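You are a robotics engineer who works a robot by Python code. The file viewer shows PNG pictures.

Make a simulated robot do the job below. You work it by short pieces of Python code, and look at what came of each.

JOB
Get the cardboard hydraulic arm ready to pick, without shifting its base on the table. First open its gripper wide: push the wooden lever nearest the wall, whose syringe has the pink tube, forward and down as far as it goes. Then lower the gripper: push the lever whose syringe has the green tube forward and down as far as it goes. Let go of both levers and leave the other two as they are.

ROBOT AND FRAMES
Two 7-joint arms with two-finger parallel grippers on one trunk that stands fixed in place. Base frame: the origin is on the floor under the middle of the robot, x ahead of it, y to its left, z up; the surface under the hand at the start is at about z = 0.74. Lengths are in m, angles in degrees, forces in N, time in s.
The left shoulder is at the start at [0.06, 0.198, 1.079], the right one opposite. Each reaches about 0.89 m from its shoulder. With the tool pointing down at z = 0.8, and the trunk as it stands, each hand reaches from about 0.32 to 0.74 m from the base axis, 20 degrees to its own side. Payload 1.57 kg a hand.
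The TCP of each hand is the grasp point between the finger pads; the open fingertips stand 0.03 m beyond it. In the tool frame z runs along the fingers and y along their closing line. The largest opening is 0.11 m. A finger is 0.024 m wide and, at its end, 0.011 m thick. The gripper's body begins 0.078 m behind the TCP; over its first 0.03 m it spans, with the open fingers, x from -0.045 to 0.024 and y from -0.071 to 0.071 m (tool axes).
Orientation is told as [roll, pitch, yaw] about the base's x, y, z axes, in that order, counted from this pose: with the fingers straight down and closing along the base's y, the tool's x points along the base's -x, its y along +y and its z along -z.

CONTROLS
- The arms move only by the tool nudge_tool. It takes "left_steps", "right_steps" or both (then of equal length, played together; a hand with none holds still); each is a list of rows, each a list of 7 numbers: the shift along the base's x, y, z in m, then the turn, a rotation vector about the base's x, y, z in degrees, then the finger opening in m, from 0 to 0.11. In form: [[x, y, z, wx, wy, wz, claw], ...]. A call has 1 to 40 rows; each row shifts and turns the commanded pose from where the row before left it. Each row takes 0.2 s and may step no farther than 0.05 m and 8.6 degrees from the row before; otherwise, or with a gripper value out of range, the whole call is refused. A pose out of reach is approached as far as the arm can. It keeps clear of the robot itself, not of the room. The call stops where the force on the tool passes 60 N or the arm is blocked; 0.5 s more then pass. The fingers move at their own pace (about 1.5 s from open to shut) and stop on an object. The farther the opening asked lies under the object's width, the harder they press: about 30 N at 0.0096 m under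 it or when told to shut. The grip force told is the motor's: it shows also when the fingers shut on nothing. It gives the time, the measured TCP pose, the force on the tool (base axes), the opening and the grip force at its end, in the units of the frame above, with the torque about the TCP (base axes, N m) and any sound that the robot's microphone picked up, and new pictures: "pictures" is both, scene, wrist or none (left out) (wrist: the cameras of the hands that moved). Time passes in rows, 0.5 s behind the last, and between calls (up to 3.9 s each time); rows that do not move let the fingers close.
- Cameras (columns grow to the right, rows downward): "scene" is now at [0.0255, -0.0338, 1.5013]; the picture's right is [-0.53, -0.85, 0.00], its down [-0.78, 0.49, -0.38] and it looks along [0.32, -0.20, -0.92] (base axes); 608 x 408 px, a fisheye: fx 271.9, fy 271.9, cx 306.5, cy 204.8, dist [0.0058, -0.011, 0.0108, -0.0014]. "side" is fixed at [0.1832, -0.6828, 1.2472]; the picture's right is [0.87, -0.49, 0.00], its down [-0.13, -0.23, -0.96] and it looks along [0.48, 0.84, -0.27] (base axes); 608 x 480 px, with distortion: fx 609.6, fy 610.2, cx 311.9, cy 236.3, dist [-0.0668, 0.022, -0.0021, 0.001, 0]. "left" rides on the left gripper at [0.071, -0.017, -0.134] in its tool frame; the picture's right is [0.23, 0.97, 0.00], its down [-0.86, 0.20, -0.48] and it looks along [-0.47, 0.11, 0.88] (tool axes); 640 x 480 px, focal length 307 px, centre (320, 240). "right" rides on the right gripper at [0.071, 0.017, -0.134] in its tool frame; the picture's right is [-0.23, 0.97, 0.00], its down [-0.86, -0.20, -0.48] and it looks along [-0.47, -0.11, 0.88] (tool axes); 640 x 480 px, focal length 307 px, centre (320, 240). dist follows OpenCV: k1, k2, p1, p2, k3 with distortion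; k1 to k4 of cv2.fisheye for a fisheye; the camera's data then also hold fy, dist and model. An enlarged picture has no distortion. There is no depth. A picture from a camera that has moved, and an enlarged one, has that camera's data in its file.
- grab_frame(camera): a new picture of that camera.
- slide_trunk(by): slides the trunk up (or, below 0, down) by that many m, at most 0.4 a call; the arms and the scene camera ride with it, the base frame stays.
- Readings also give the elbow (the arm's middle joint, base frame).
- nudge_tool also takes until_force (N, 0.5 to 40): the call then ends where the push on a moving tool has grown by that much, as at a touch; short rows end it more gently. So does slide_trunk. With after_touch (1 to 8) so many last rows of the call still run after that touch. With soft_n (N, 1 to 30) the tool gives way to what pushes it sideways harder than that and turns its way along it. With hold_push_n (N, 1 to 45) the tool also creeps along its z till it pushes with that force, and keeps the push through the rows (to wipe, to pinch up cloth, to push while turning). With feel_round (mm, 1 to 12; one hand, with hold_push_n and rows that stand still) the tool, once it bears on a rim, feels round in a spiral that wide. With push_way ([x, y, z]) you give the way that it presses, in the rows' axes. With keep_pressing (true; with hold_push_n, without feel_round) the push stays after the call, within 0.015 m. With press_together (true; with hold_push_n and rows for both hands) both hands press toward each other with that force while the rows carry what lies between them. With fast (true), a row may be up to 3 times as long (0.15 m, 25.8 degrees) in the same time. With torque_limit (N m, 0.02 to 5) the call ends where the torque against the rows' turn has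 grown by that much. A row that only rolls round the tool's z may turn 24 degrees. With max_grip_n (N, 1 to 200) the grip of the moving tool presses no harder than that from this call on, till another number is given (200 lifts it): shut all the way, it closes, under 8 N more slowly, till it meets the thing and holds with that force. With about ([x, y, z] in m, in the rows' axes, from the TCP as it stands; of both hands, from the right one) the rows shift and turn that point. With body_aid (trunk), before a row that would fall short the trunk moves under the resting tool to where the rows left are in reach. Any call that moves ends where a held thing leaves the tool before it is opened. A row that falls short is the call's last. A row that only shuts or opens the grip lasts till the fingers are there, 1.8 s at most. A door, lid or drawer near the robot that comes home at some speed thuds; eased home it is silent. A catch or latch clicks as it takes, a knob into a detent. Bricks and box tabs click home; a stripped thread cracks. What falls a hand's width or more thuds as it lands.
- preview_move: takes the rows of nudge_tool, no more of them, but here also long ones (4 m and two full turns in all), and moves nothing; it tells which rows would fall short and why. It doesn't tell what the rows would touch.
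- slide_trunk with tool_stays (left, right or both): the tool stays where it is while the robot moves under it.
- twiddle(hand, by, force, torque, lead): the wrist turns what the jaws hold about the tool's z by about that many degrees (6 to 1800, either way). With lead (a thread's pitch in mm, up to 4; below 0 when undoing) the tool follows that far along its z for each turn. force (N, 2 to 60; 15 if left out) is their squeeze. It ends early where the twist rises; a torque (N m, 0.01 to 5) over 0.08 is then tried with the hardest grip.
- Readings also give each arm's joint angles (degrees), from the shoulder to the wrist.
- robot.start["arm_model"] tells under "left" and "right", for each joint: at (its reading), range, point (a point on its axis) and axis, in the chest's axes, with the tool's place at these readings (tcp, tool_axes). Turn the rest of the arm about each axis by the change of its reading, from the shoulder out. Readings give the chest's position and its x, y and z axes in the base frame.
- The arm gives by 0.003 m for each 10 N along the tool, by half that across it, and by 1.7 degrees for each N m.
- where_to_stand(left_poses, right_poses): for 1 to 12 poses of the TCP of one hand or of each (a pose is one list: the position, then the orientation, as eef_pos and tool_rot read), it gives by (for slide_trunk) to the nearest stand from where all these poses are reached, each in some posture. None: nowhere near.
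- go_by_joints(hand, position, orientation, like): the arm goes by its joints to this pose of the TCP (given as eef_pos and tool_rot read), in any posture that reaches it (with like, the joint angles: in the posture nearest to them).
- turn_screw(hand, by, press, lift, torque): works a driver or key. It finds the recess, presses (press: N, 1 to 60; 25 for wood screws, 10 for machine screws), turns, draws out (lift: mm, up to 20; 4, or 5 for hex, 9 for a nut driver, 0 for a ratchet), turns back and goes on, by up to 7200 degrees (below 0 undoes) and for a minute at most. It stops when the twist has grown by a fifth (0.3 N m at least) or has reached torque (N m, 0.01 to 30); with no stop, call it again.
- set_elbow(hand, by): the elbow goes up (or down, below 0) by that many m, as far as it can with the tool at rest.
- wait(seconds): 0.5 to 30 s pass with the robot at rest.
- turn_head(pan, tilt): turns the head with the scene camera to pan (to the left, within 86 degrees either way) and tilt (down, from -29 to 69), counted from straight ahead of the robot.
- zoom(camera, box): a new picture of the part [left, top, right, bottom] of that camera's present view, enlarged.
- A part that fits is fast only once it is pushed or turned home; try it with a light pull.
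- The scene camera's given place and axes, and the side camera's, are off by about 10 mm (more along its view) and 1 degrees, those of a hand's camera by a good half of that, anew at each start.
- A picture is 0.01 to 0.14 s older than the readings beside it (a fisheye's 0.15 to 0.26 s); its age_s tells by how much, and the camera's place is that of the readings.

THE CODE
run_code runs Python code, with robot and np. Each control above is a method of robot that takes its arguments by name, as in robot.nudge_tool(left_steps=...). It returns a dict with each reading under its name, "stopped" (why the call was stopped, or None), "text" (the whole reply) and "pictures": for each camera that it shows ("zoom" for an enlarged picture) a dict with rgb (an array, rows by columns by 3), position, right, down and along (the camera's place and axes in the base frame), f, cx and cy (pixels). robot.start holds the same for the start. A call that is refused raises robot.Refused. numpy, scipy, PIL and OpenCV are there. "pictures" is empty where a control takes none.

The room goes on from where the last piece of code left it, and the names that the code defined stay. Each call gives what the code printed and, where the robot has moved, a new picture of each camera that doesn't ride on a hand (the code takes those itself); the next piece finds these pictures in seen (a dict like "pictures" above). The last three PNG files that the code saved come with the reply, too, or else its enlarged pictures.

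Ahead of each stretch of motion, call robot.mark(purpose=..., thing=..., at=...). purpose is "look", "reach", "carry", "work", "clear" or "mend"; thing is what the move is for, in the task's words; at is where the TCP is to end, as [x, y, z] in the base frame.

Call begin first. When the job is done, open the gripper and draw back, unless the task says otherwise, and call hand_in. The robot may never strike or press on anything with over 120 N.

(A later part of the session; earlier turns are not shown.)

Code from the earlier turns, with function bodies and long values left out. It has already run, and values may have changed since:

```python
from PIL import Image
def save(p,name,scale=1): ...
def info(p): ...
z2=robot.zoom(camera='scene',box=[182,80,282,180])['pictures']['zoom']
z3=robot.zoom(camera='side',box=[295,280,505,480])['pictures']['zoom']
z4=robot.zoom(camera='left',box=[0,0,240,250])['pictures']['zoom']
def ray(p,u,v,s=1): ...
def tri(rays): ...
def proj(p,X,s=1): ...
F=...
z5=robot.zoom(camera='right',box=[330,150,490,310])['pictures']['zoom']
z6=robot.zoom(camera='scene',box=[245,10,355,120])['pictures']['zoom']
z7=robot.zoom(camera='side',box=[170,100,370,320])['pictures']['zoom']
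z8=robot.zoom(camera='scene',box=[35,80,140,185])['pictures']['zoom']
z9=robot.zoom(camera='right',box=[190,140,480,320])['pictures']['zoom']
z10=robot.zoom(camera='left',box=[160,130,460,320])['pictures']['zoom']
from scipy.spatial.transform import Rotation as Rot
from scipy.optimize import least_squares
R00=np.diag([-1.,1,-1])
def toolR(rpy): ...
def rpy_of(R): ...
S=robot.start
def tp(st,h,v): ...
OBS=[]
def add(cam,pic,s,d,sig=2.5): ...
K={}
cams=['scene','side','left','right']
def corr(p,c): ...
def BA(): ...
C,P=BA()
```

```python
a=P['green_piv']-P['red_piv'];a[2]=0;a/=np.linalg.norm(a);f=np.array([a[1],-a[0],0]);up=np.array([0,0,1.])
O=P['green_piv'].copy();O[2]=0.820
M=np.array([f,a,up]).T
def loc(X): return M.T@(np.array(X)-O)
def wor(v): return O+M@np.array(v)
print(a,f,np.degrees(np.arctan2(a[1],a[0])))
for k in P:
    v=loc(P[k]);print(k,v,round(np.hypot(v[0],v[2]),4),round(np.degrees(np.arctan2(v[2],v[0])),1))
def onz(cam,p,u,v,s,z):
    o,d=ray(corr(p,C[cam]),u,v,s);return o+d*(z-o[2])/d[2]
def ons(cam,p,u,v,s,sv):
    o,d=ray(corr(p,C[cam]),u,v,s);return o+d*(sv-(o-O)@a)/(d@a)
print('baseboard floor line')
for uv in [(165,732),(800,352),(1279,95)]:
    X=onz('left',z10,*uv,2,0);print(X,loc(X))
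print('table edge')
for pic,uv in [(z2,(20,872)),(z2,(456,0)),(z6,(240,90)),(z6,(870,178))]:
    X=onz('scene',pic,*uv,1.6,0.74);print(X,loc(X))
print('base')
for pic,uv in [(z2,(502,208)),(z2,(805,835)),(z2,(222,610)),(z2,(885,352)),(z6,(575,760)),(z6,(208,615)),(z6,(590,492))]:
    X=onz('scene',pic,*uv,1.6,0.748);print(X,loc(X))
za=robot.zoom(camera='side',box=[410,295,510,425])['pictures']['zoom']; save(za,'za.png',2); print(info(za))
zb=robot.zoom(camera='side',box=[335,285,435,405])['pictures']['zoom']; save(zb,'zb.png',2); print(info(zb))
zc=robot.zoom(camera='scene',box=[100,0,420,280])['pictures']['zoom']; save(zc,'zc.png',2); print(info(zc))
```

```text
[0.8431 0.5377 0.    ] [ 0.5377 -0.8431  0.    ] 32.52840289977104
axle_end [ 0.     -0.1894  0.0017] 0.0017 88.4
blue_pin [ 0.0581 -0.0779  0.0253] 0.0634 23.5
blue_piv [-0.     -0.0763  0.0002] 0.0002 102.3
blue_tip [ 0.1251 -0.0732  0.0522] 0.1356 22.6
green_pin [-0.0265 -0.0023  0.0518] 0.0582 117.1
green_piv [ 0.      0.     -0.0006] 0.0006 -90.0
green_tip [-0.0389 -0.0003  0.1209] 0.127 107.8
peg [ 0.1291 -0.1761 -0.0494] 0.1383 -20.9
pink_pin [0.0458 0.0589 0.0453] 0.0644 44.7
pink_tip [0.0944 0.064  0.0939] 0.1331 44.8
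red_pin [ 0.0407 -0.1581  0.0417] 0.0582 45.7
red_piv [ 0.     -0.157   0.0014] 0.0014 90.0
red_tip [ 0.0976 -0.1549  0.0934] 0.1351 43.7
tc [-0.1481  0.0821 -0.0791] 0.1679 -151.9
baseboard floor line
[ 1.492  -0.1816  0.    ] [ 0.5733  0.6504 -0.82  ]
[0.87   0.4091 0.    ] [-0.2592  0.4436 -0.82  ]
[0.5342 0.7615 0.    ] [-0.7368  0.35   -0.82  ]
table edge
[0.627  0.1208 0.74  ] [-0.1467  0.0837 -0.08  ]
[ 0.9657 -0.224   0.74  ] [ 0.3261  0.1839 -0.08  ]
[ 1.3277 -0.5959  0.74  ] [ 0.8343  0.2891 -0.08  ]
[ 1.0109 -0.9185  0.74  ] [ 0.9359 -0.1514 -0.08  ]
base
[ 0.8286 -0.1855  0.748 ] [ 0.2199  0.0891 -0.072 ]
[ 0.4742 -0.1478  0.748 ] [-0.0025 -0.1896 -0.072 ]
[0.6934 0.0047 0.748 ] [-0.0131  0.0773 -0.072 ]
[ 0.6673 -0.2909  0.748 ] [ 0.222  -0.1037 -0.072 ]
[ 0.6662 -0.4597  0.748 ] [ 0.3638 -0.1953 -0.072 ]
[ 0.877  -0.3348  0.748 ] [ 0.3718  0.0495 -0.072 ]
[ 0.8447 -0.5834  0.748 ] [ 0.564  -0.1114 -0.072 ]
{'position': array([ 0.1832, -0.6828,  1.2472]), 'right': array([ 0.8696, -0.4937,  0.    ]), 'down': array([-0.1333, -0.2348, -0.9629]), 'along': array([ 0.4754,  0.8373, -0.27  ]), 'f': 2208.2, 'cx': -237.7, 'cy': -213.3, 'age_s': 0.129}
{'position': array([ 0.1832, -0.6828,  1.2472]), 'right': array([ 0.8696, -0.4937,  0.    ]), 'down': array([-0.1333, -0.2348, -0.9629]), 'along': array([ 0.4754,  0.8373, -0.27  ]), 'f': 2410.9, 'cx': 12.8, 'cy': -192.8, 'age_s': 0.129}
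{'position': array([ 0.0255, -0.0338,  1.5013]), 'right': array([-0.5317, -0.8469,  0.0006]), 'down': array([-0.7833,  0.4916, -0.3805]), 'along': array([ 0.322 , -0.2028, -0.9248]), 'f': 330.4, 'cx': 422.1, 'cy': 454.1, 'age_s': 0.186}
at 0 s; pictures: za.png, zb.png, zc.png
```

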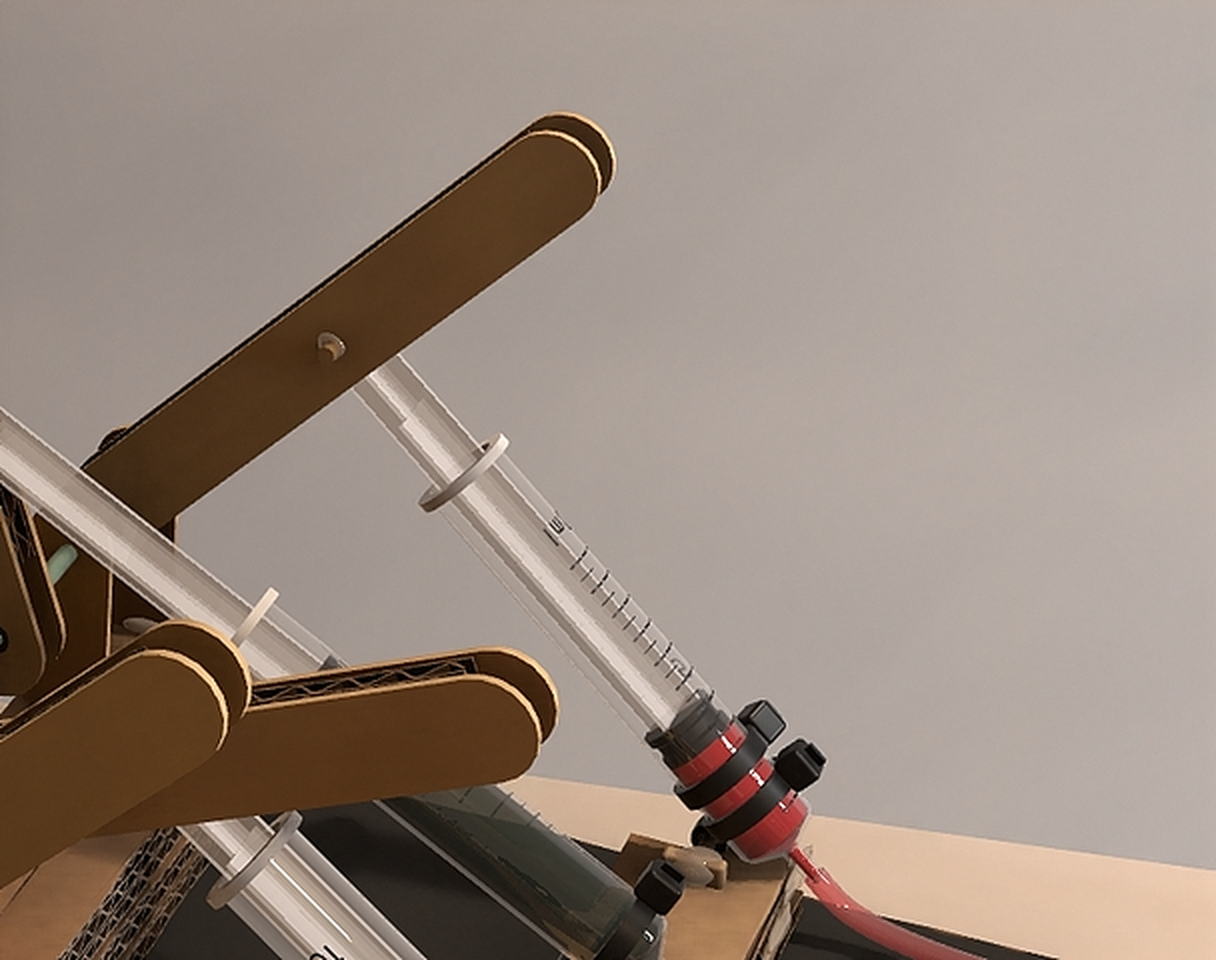

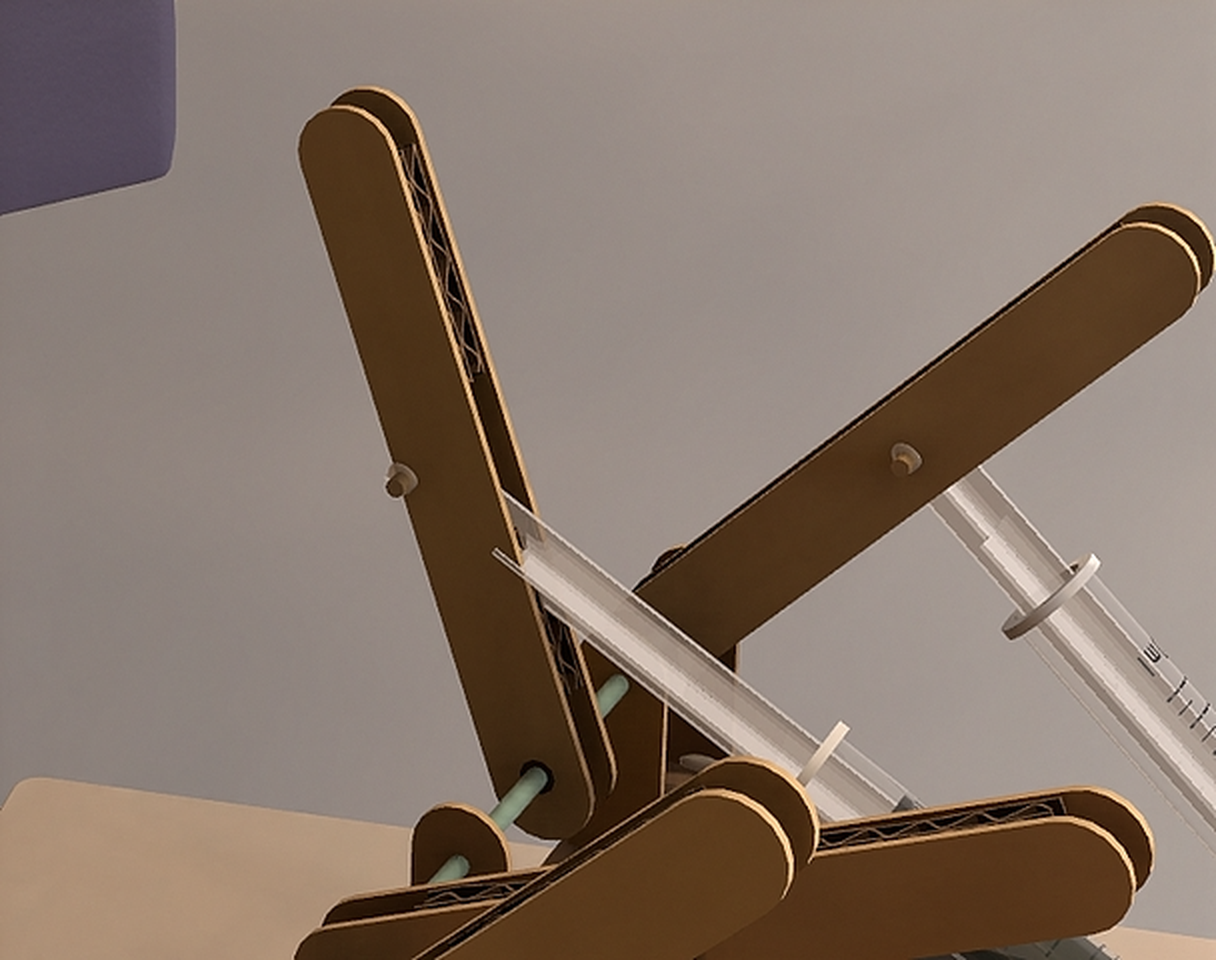

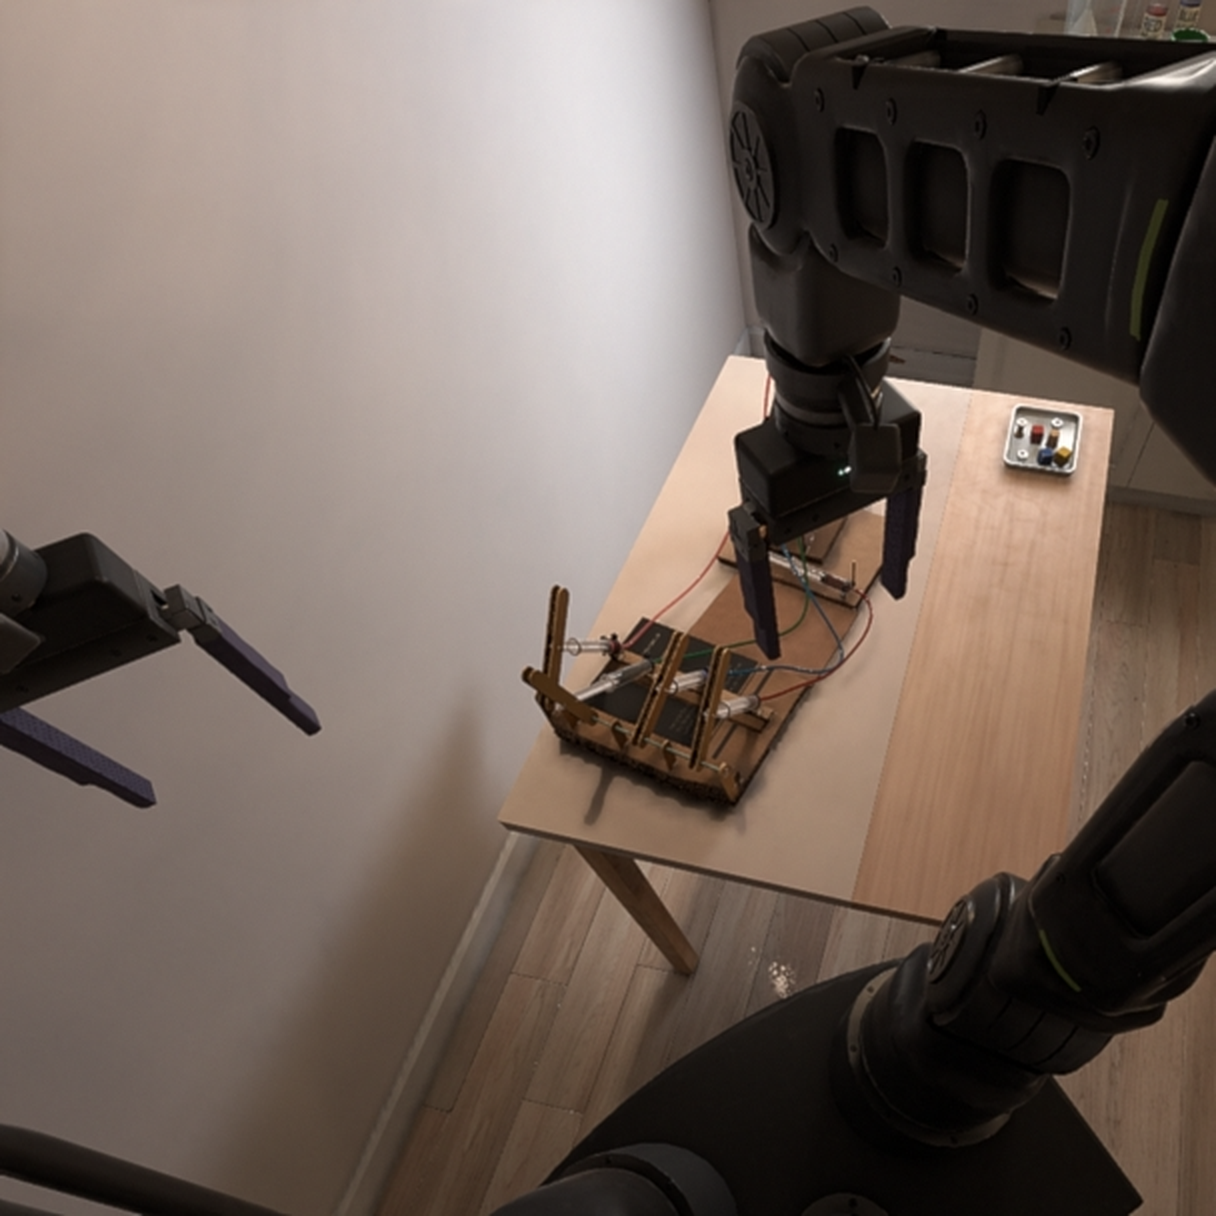

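```python
import cv2
def ortho(cam,pic,z,rr=(-0.06,0.62),ss=(-0.28,0.14),res=0.0006):
    p=corr(pic,C[cam])
    r=np.arange(rr[1],rr[0],-res);s=np.arange(ss[1],ss[0],-res)
    Sg,Rg=np.meshgrid(s,r)
    X=O+Rg[...,None]*f+Sg[...,None]*a;X[...,2]=z
    d=X-p['position'];zz=d@p['along']
    u=p['cx']+p['f']*(d@p['right'])/zz;v=p['cy']+p['f']*(d@p['down'])/zz
    im=cv2.remap(np.asarray(pic['rgb']).astype(np.uint8),u.astype(np.float32),v.astype(np.float32),cv2.INTER_CUBIC)
    im=(255*(im/255.)**0.75).astype(np.uint8)
    for g in np.arange(-0.3,0.7,0.05):
        y=int((rr[1]-g)/res);x=int((ss[1]-g)/res)
        cv2.line(im,(0,y),(im.shape[1],y),(0,255,255),1);cv2.putText(im,'%.2f'%g,(0,y-2),0,0.4,(255,255,0))
        cv2.line(im,(x,0),(x,im.shape[0]),(0,255,255),1);cv2.putText(im,'%.2f'%g,(x+2,12),0,0.4,(255,255,0))
    return im
zd=robot.zoom(camera='scene',box=[185,45,325,175])['pictures']['zoom']
Image.fromarray(np.hstack([ortho('scene',zd,0.748),ortho('right',z9,0.748)])).save('o.png')
```

```text
at 0 s; pictures: o.png
```

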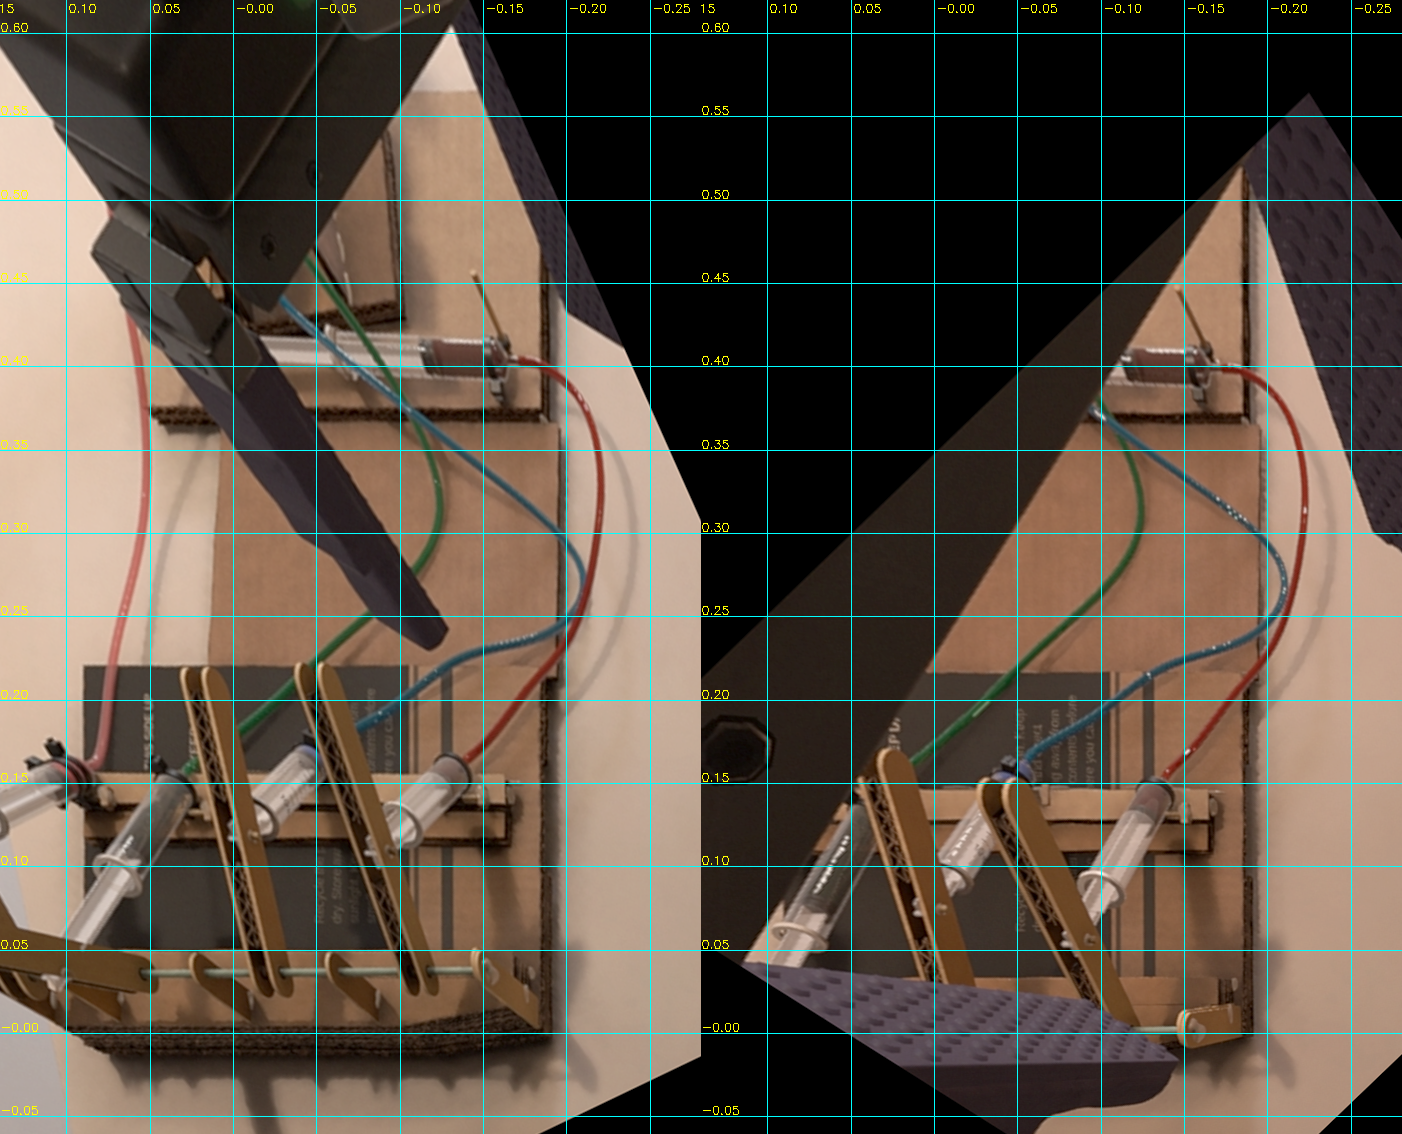

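```python
def lever_outline(th,s,L=0.135,w=0.018,back=0.009):
    t=np.radians(th);e=np.array([np.cos(t),0,np.sin(t)]);n=np.array([-np.sin(t),0,np.cos(t)])
    pts=[(L-w/2)*e+w/2*(np.cos(q)*e+np.sin(q)*n) for q in np.linspace(-np.pi/2,np.pi/2,15)]
    pts+=[(-back+w/2)*e+w/2*(np.cos(q)*e+np.sin(q)*n) for q in np.linspace(np.pi/2,3*np.pi/2,15)]
    return [wor(p+np.array([0,s,0])) for p in pts]
def draw(cam,pic,sc,polys,name):
    im=np.array(Image.fromarray(np.asarray(pic['rgb']).astype(np.uint8)).resize((int(pic['rgb'].shape[1]*sc),int(pic['rgb'].shape[0]*sc)),Image.LANCZOS))
    p=corr(pic,C[cam])
    for pl in polys:
        uv=np.array([proj(p,X,sc) for X in pl])
        cv2.polylines(im,[np.round(uv*16).astype(np.int32)],True,(0,255,255),1,cv2.LINE_AA,4)
    Image.fromarray(im).save(name)
for nm,pic,s,pts in [('pink near',za,0.0625,{'top1':(520,142),'top2':(90,470),'bot1':(585,212),'bot2':(170,522),'tip':(592,155)}),
  ('pink syr',za,0.068,{'flange':(465,473),'pist_front':(708,755),'end':(783,843),'lev':(378,372)}),
  ('green near',zb,0.0,{'back1':(301,165),'back2':(495,800),'fr1':(392,140),'fr2':(592,790),'tip':(335,108),'piv':(537,777)}),
  ('green syr',z3,0.006,{'flange':(525,392),'pist':(562,420),'end':(728,553)})]:
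    print(nm)
    for k,uv in pts.items():
        v=loc(ons('side',pic,*uv,1.6 if pic is z3 else 2,s));print('  ',k,v,round(np.hypot(v[0],v[2]),4),round(np.degrees(np.arctan2(v[2],v[0])),1))
polys=[lever_outline(45,0.0625),lever_outline(45,0.0745),lever_outline(107.8,0,0.128),lever_outline(107.8,0.012,0.128),lever_outline(22.6,-0.075),lever_outline(44,-0.156)]
draw('side',z3,1.8,polys,'d1.png');draw('scene',z2,1.8,polys,'d2.png');draw('left',z4,1.8,polys,'d3.png')
```

```text
pink near
   top1 [0.081  0.0625 0.0948] 0.1247 49.5
   top2 [-0.0041  0.0625  0.006 ] 0.0072 124.4
   bot1 [0.0942 0.0625 0.0829] 0.1255 41.4
   bot2 [ 0.0135  0.0625 -0.0016] 0.0136 -6.8
   tip [0.0949 0.0625 0.0948] 0.1341 45.0
pink syr
   flange [0.0722 0.068  0.0206] 0.0751 15.9
   pist_front [ 0.1231  0.068  -0.0281] 0.1262 -12.9
   end [ 0.1385  0.068  -0.0431] 0.1451 -17.3
   lev [0.0537 0.068  0.0383] 0.066 35.5
green near
   back1 [-0.0463 -0.      0.1072] 0.1167 113.3
   back2 [-0.0075 -0.     -0.0069] 0.0102 -137.2
   fr1 [-0.0289 -0.      0.115 ] 0.1186 104.1
   fr2 [ 0.0108 -0.     -0.0003] 0.0108 -1.3
   tip [-0.0398 -0.      0.119 ] 0.1255 108.5
   piv [ 0.0004 -0.     -0.0004] 0.0006 -40.2
green syr
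   flange [0.0496 0.006  0.0076] 0.0502 8.7
   pist [0.0639 0.006  0.    ] 0.0639 0.0
   end [ 0.1263  0.006  -0.0361] 0.1314 -16.0
at 0 s; pictures: d1.png, d2.png, d3.png
```

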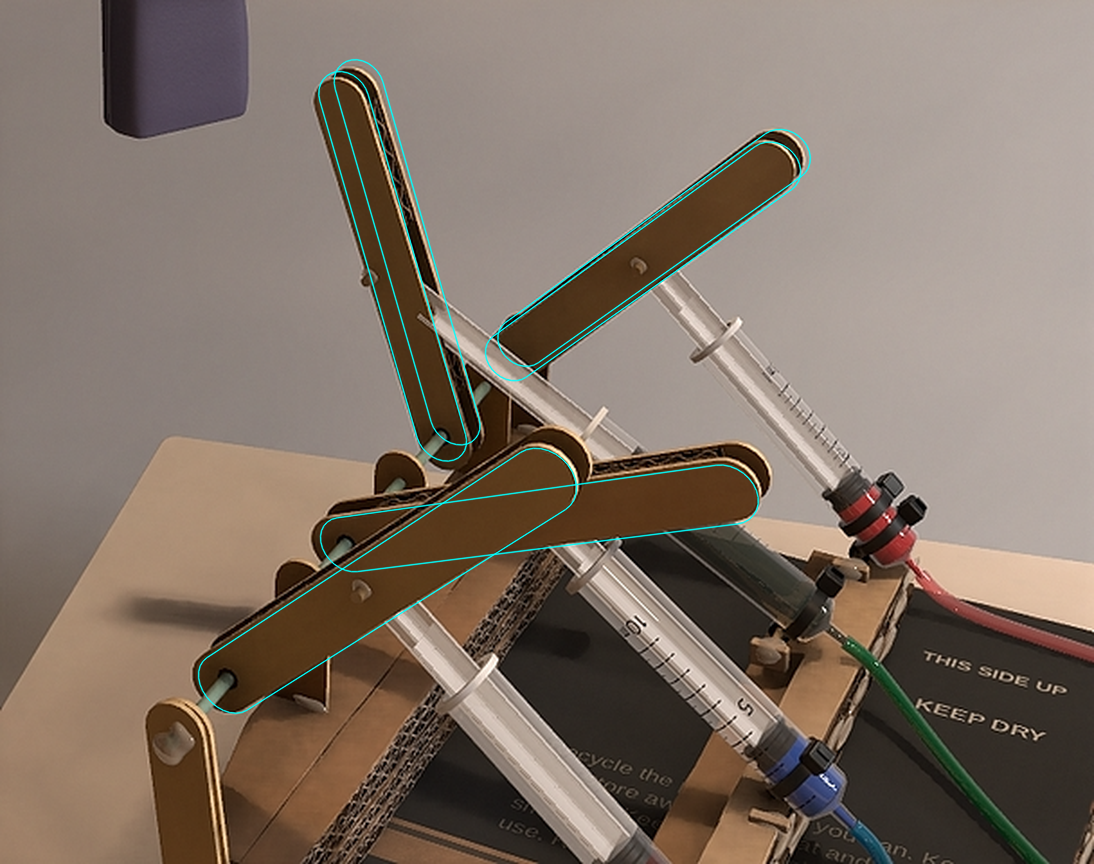

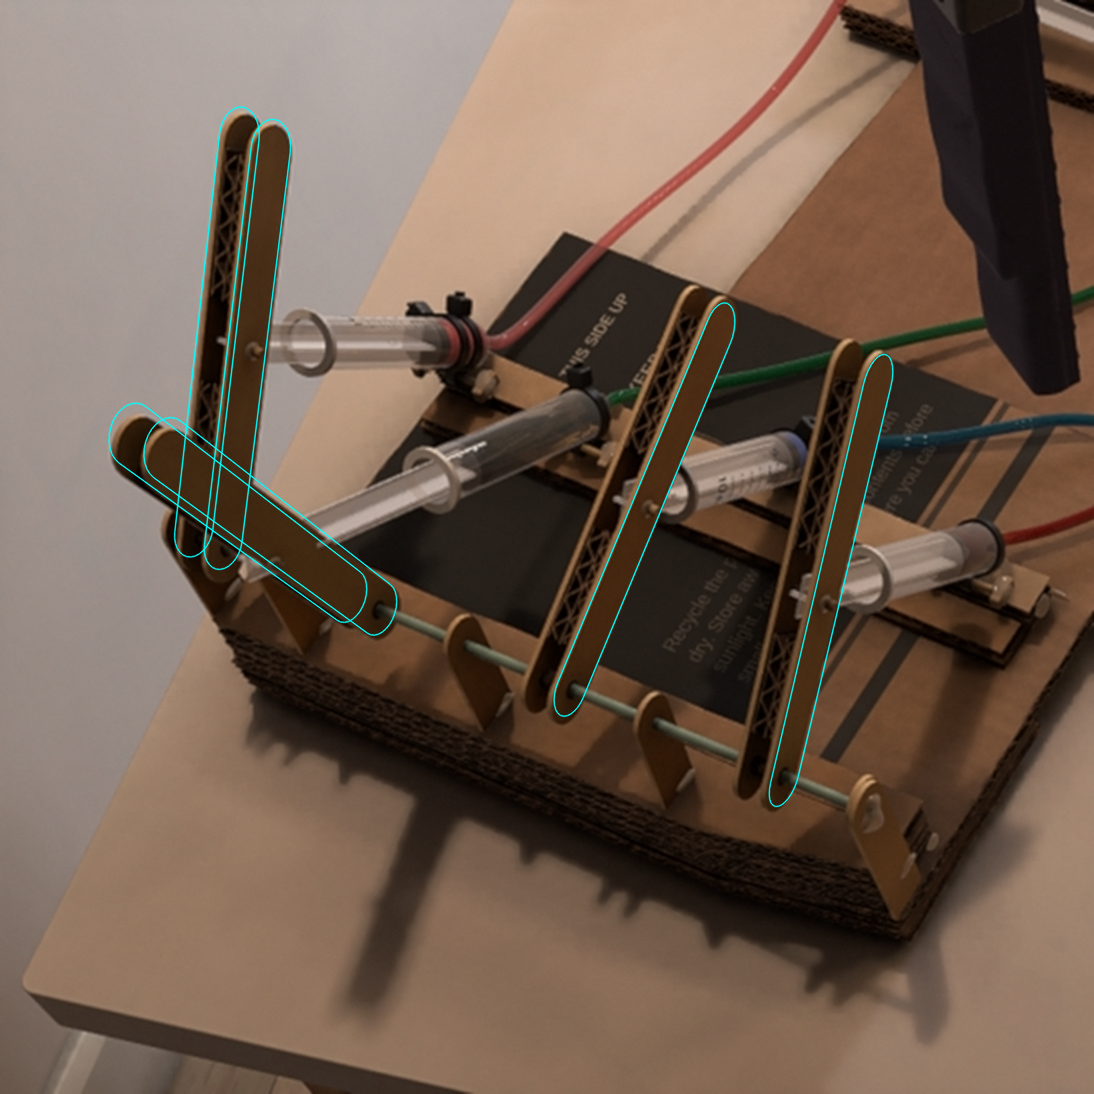

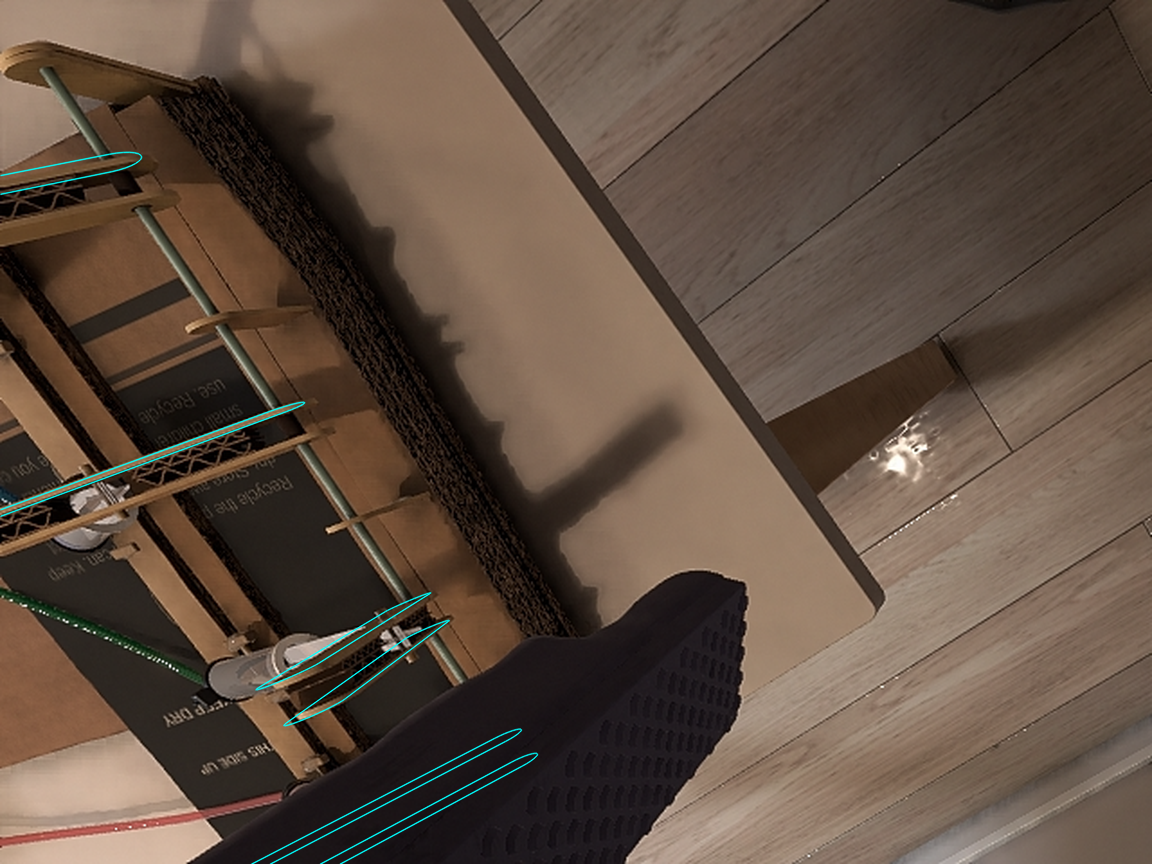

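```python
from scipy.spatial import cKDTree
from scipy.spatial.transform import Slerp
def RL(t):
    t=np.radians(t);z=np.sin(t)*f-np.cos(t)*up;x=-a;return np.array([x,np.cross(z,x),z]).T
def RR(t):
    t=np.radians(t);z=np.sin(t)*a-np.cos(t)*up;y=-f;return np.array([np.cross(y,z),y,z]).T
def lever_pt(th,rad,off,s):
    t=np.radians(th);return wor([rad*np.cos(t)-off*np.sin(t),s,rad*np.sin(t)+off*np.cos(t)])
SP,SG=0.068,0.006
RLw=RL(37);RRw=RR(40)
EDGE=np.array([0,-0.010,0.03])   # front bottom edge of the shut left fingers
def left_tcp(th,rad,gap,s,R=None):
    R=RLw if R is None else R
    return lever_pt(th,rad,0.009+gap,s)-R@EDGE
r_contact=wor([0.066,-0.166,-0.072])-RRw@np.array([0.012,0,0.03])
def box(lo,hi,d=0.005):
    g=np.meshgrid(*[np.linspace(l,h,max(2,int((h-l)/d)+1)) for l,h in zip(lo,hi)],indexing='ij');p=np.stack(g,-1)
    m=np.ones(p.shape[:3],bool);m[1:-1,1:-1,1:-1]=False;return p[m]
def handcloud(h,op):
    cy=-0.017 if h=='left' else 0.017;o=op/2
    fi=np.vstack([box([-.012,o,0],[.012,o+.011,.03]),box([-.012,-o-.011,0],[.012,-o,.03]),box([-.012,o,-.078],[.012,o+.02,0]),box([-.012,-o-.02,-.078],[.012,-o,0])])
    bo=np.vstack([box([-.045,-.071,-.14],[.024,.071,-.078]),box([-.04,-.04,-.29],[.04,.04,-.14],.01),box([.045,cy-.025,-.175],[.105,cy+.025,-.115])])
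    return fi,bo
def seg(p,q,n=40): return np.linspace(wor(p),wor(q),n)
def scenecloud(thp,thg):
    pts=[]
    for th,s,L in [(thp,SP,.134),(thg,SG,.1255),(22.6,-.069,.135),(44,-.150,.135)]:
        pts+=[np.array([lever_pt(th,r,o,s+ds) for r in np.linspace(-.01,L-0.003,50) for o in(-.009,0,.009) for ds in(-.006,.006)])]
    pts+=[seg([0,-.19,0],[0,.09,0]),seg([.01,-.19,.008],[.01,-.19,-.07]),seg([.028,-.185,-.05],[.028,.08,-.05]),seg([.108,-.172,-.06],[.108,.08,-.06])]
    for d in([0,-.009,0],[-.006,0,-.007],[-.004,-.006,-.005]): pts+=[seg(np.add([.041,-.15,.042],d),np.add([.135,-.15,-.04],d))]
    return np.vstack(pts)
def bez(ctrl,n):
    ctrl=np.array(ctrl);u=np.linspace(0,1,400);p=np.repeat(ctrl[None],400,0)
    while p.shape[1]>1: p=p[:,:-1]*(1-u)[:,None,None]+p[:,1:]*u[:,None,None]
    p=p[:,0];L=np.r_[0,np.cumsum(np.linalg.norm(np.diff(p,axis=0),axis=1))]
    t=np.linspace(0,1,n+1);e=t*t*(3-2*t)
    return np.array([np.interp(e*L[-1],L,p[:,i]) for i in range(3)]).T,e
def rows_of(ps,Rs,ops):
    return [[*map(float,ps[i+1]-ps[i]),*map(float,Rot.from_matrix(Rs[i+1]@Rs[i].T).as_rotvec(degrees=True)),float(ops[i+1])] for i in range(len(ps)-1)]
def slerp(R0,R1,e): return Slerp([0,1],Rot.from_matrix([R0,R1]))(np.clip(e,0,1)).as_matrix()
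def clear(h,ps,Rs,ops,cloud):
    T=cKDTree(cloud);out=[]
    for p,R,op in zip(ps,Rs,ops):
        fi,bo=handcloud(h,op);out.append((T.query(fi@R.T+p)[0].min(),T.query(bo@R.T+p)[0].min(),(bo@R.T+p)[:,2].min()))
    return np.array(out)
N=20
l0=np.array(S['left_eef_pos']);r0=np.array(S['right_eef_pos'])
l1=left_tcp(45.3,0.122,0.014,SP)
r1=r_contact+0.010*up-0.002*a
lp,e=bez([l0,l1+0.09*up-0.06*f,l1],N);lR=slerp(toolR(S['left_tool_rot']),RLw,e*1.1);lo=0.11*(1-np.clip(e*1.3,0,1))
rp,e=bez([r0,r1+0.12*up-0.12*a,r1],N);rR=slerp(toolR(S['right_tool_rot']),RRw,e*1.25);ro=0.11-0.08*np.clip(e*1.4,0,1)
cl=scenecloud(45.3,108.5)
print(np.hstack([clear('left',lp,lR,lo,cl),clear('right',rp,rR,ro,cl)]))
print('pink end',clear('left',[left_tcp(25,0.115,0,SP)],[RLw],[0],scenecloud(25,108.5)))
rowsL,rowsR=rows_of(lp,lR,lo),rows_of(rp,rR,ro)
more=[l1,left_tcp(25,0.115,0,SP),left_tcp(60,0.15,0,SP),left_tcp(108.5,0.112,0.02,SG),left_tcp(80,0.11,0,SG),left_tcp(50,0.11,0,SG),left_tcp(20,0.11,0,SG)]
mr=rows_of(more,[RLw]*7,[0]*7)
pv=robot.preview_move(left_steps=rowsL+mr,right_steps=rowsR+[[0,0,0,0,0,0,0.03]]*6);print(pv['text'])
print(l1,rpy_of(RLw),r1,rpy_of(RRw))
for p in more: print(np.linalg.norm(p-0.243*RLw[:,2]-np.array([0.06,0.198,1.079])))
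```

```text
[[0.2162 0.2863 1.1789 0.2186 0.291  1.1845]
 [0.2142 0.2851 1.1778 0.2167 0.2891 1.182 ]
 [0.2084 0.2816 1.1747 0.2111 0.2837 1.174 ]
 [0.1995 0.2763 1.1697 0.2024 0.2752 1.1612]
 [0.1881 0.2695 1.1629 0.1911 0.2638 1.1444]
 [0.1748 0.2619 1.1544 0.1776 0.25   1.1241]
 [0.1603 0.2532 1.1444 0.1626 0.234  1.1009]
 [0.1453 0.243  1.1329 0.1469 0.2163 1.0754]
 [0.1293 0.2315 1.12   0.1304 0.1973 1.0485]
 [0.1125 0.2187 1.1058 0.1136 0.1776 1.0206]
 [0.0972 0.2031 1.0906 0.0972 0.1576 0.9927]
 [0.082  0.1845 1.0744 0.081  0.1379 0.9612]
 [0.0661 0.1636 1.0576 0.0597 0.1193 0.9286]
 [0.0535 0.1411 1.0403 0.0423 0.1024 0.898 ]
 [0.0531 0.118  1.0229 0.0305 0.0881 0.87  ]
 [0.0563 0.0955 1.0059 0.0275 0.0745 0.8509]
 [0.0515 0.0751 0.99   0.0198 0.0628 0.8365]
 [0.0358 0.0607 0.9778 0.0126 0.0527 0.8249]
 [0.0239 0.0512 0.9687 0.012  0.0447 0.8164]
 [0.0165 0.0457 0.9626 0.0121 0.0396 0.8111]
 [0.0139 0.0438 0.9604 0.0116 0.0378 0.8093]]
pink end [[0.0006 0.032  0.9143]]
every row is in reach
[ 0.716  -0.048   0.9408] [-37.       0.      32.5284] [ 0.5207 -0.1994  0.7887] [  0.     -40.      32.5284]
0.5928970251609361
0.6124384880400451
0.5951275843819797
0.45873208945877725
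0.5084287262981884
0.5452252559495052
0.5714283164373757
at 0 s; pictures: scene, side
```

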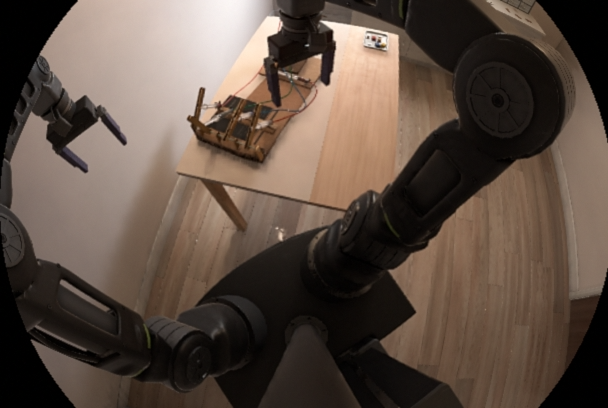

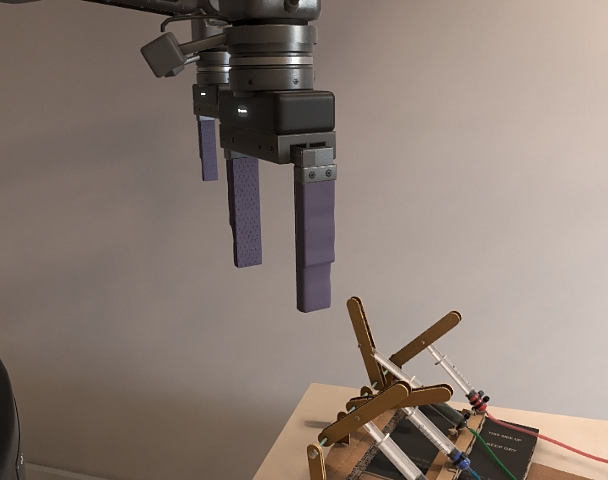

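```python
def T3(*obs): 
    x,r=tri([ray(corr(p,C[c]),*uv,s) for c,p,s,uv in obs]);return x,loc(x),r
print(T3(('scene',z2,1.6,(551,267)),('side',z3,1.6,(941,612)),('left',z4,1.6,(184,686))))
print(T3(('scene',z2,1.6,(738,674)),('right',z5,1.6,(488,273)),('left',z4,1.6,(168,253))))
for uv in [(806,836),(812,812),(921,640),(925,660)]: print(loc(ons('scene',z2,*uv,1.6,-0.189)))
```

```text
(array([ 0.7766, -0.1876,  0.7578]), array([ 0.1937,  0.044 , -0.0622]), [0.0004, 0.0007, 0.0005])
(array([ 0.5425, -0.1531,  0.7653]), array([ 0.0387, -0.1348, -0.0547]), [0.0043, 0.0058, 0.0046])
[-0.0015 -0.189  -0.0746]
[ 0.0056 -0.189  -0.0673]
[ 0.0957 -0.189  -0.0688]
[ 0.096  -0.189  -0.0829]
at 0 s; pictures: none, as the robot has not moved
```

```python
r_contact=wor([0.067,-0.169,-0.063])-RRw@np.array([0.012,0,0.03])
r1=r_contact+0.010*up-0.001*a
rp,e=bez([r0,r1+0.12*up-0.12*a,r1],N);rR=slerp(toolR(S['right_tool_rot']),RRw,e*1.25);ro=0.11-0.083*np.clip(e*1.4,0,1)
print(clear('right',rp,rR,ro,cl)[-6:],clear('right',[r_contact],[RRw],[0.027],cl))
rowsR=rows_of(rp,rR,ro)
robot.mark(purpose='reach',thing='lever with the pink tube (left hand) and the cardboard base to hold it (right hand)',at=[float(v) for v in l1])
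st=robot.nudge_tool(left_steps=rowsL,right_steps=rowsR,pictures='wrist');print(st['text'])
L1,R1=st['pictures']['left'],st['pictures']['right']
polys=[lever_outline(45.3,0.0625,.134),lever_outline(45.3,0.0745,.134),lever_outline(108.5,0,0.1255),lever_outline(108.5,0.012,0.1255),lever_outline(22.6,-0.075),lever_outline(44,-0.156)]
draw('left',L1,1.8,polys,'l1.png');draw('right',R1,1.8,polys,'r1.png')
s1=robot.zoom(camera='scene',box=[170,0,370,180])['pictures']['zoom'];save(s1,'s1.png',1.8)
```

```text
[[0.0286 0.0763 0.8587]
 [0.0185 0.0642 0.8447]
 [0.0136 0.0543 0.8335]
 [0.0129 0.0466 0.8252]
 [0.0126 0.0415 0.8201]
 [0.0122 0.0398 0.8183]] [[0.0119 0.0385 0.8083]]
t: 5.0
left_eef_pos: [0.7153, -0.0487, 0.9425]
left_tool_rot: [-36.9, 0.1, 32.6]
left_force: [-0.9, -1.1, 0.1]
left_torque: [0.0, -0.02, 0.0]
left_opening: 0.0001
left_grasp_force: 23.2
left_joint angles: [-23.7, 58.3, -20.0, 61.2, 33.6, 44.2, 24.4]
left_elbow: [0.323, 0.1503, 1.239]
right_eef_pos: [0.5176, -0.2016, 0.7973]
right_tool_rot: [0.1, -40.0, 32.4]
right_force: [-0.3, -0.2, 0.1]
right_torque: [0.01, -0.02, -0.02]
right_opening: 0.0275
right_grasp_force: 0.2
right_joint angles: [52.8, 37.8, 35.8, 128.1, 17.1, -9.2, -84.6]
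right_elbow: [0.2046, -0.4217, 1.2364]
left joints allow a turn about the tool's z of: [230.0, -160.0]
right joints allow a turn about the tool's z of: [350.0, -220.0]
trunk travel left (down, up): [-0.527, 0.063]
chest position: [0.0034, -0.0004, 1.079]
chest axes: [[1.0, 0.0, -0.0021], [0.0, 1.0, 0.0009], [0.0021, -0.0009, 1.0]]
head pan, tilt: [-32.1, 67.6]
at 5 s; pictures: scene, side, l1.png, r1.png, s1.png
```

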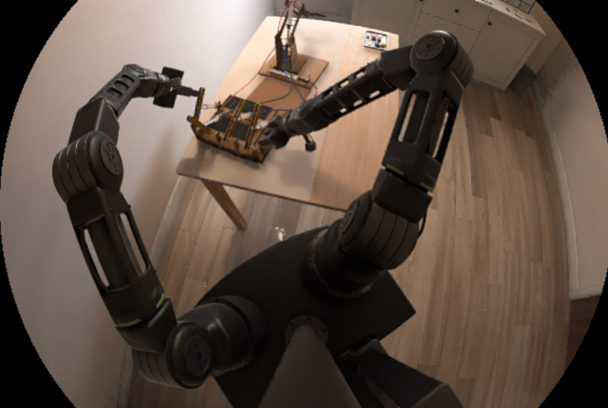

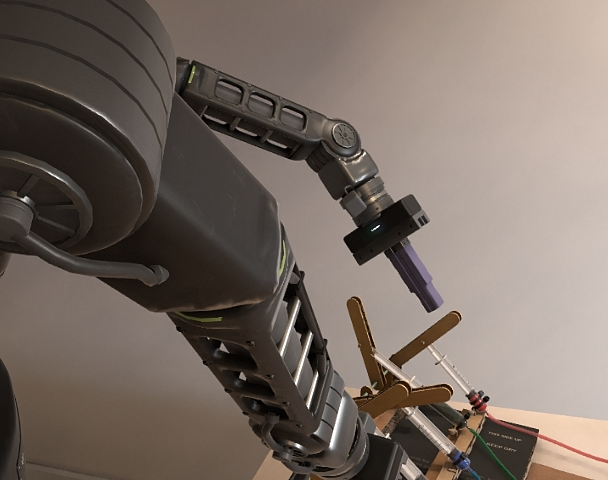

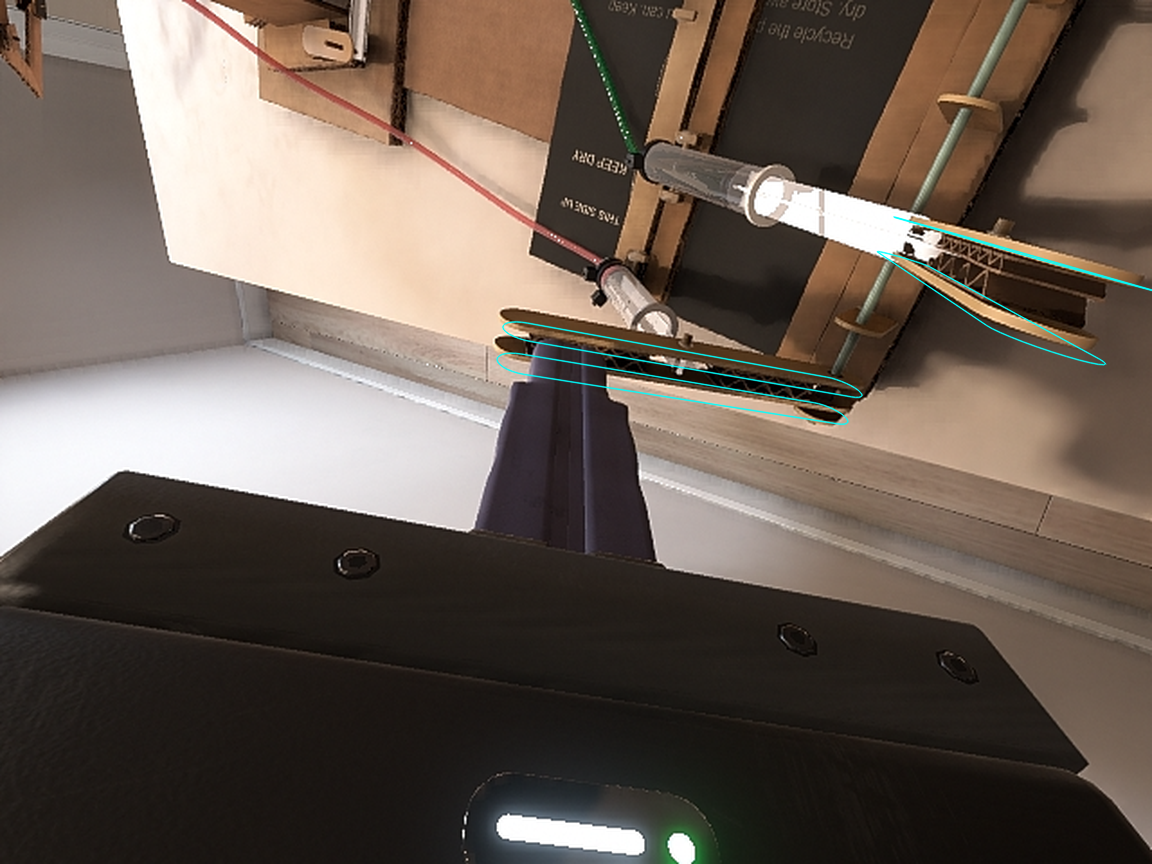

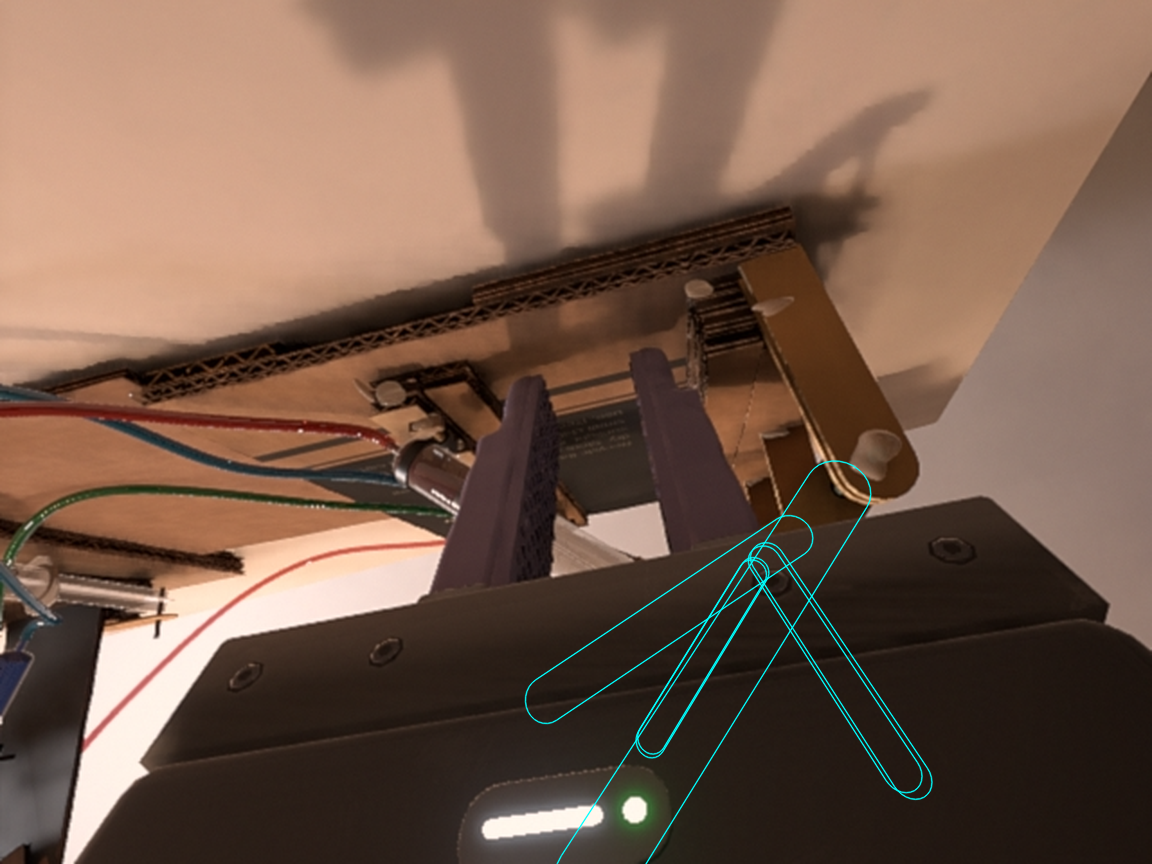

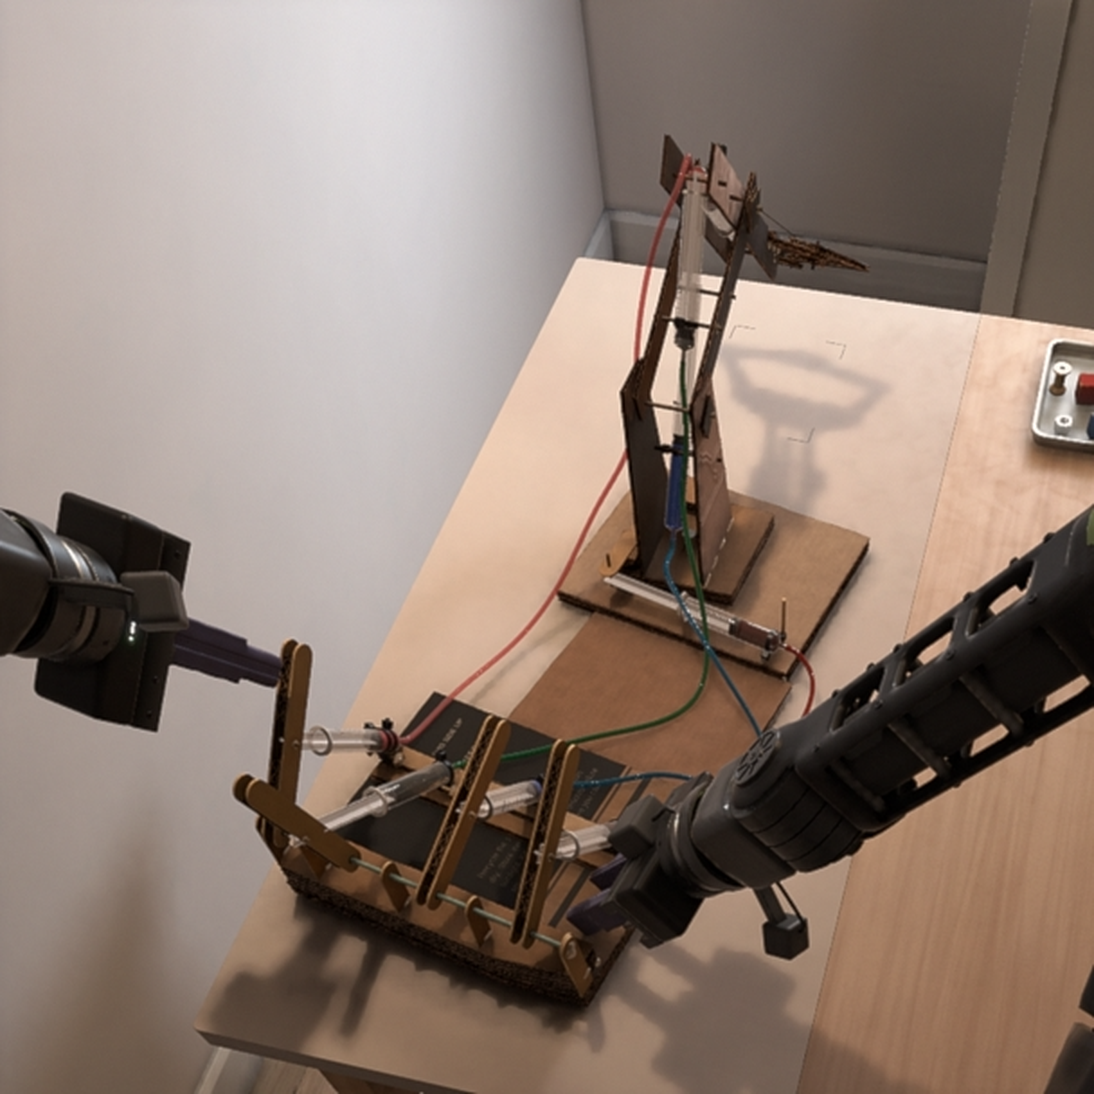

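```python
st1=st
e1=robot.zoom(camera='left',box=[260,60,640,260])['pictures']['zoom'];save(e1,'e1.png',2)
e2=robot.zoom(camera='side',box=[380,255,500,375])['pictures']['zoom']
e3=robot.zoom(camera='scene',box=[165,70,245,145])['pictures']['zoom']
def tipbox(st,h):
    o=st[h+'_opening']/2
    return [[tp(st,h,[sx*.012,sg*(o+y),.03]) for sx,y in[(1,0),(1,.011),(-1,.011),(-1,0)]] for sg in(1,-1)]
draw('side',e2,2,polys+tipbox(st,'left'),'e2.png');draw('scene',e3,1.8,polys+tipbox(st,'left'),'e3.png')
print(info(e3))
```

```text
{'position': array([ 0.0266, -0.0349,  1.5013]), 'right': array([-0.5321, -0.8467,  0.0004]), 'down': array([-0.7834,  0.4921, -0.3796]), 'along': array([ 0.3212, -0.2022, -0.9252]), 'f': 1525.6, 'cx': 964.7, 'cy': 936.5, 'age_s': 0.21}
at 5 s; pictures: e1.png, e2.png, e3.png
```

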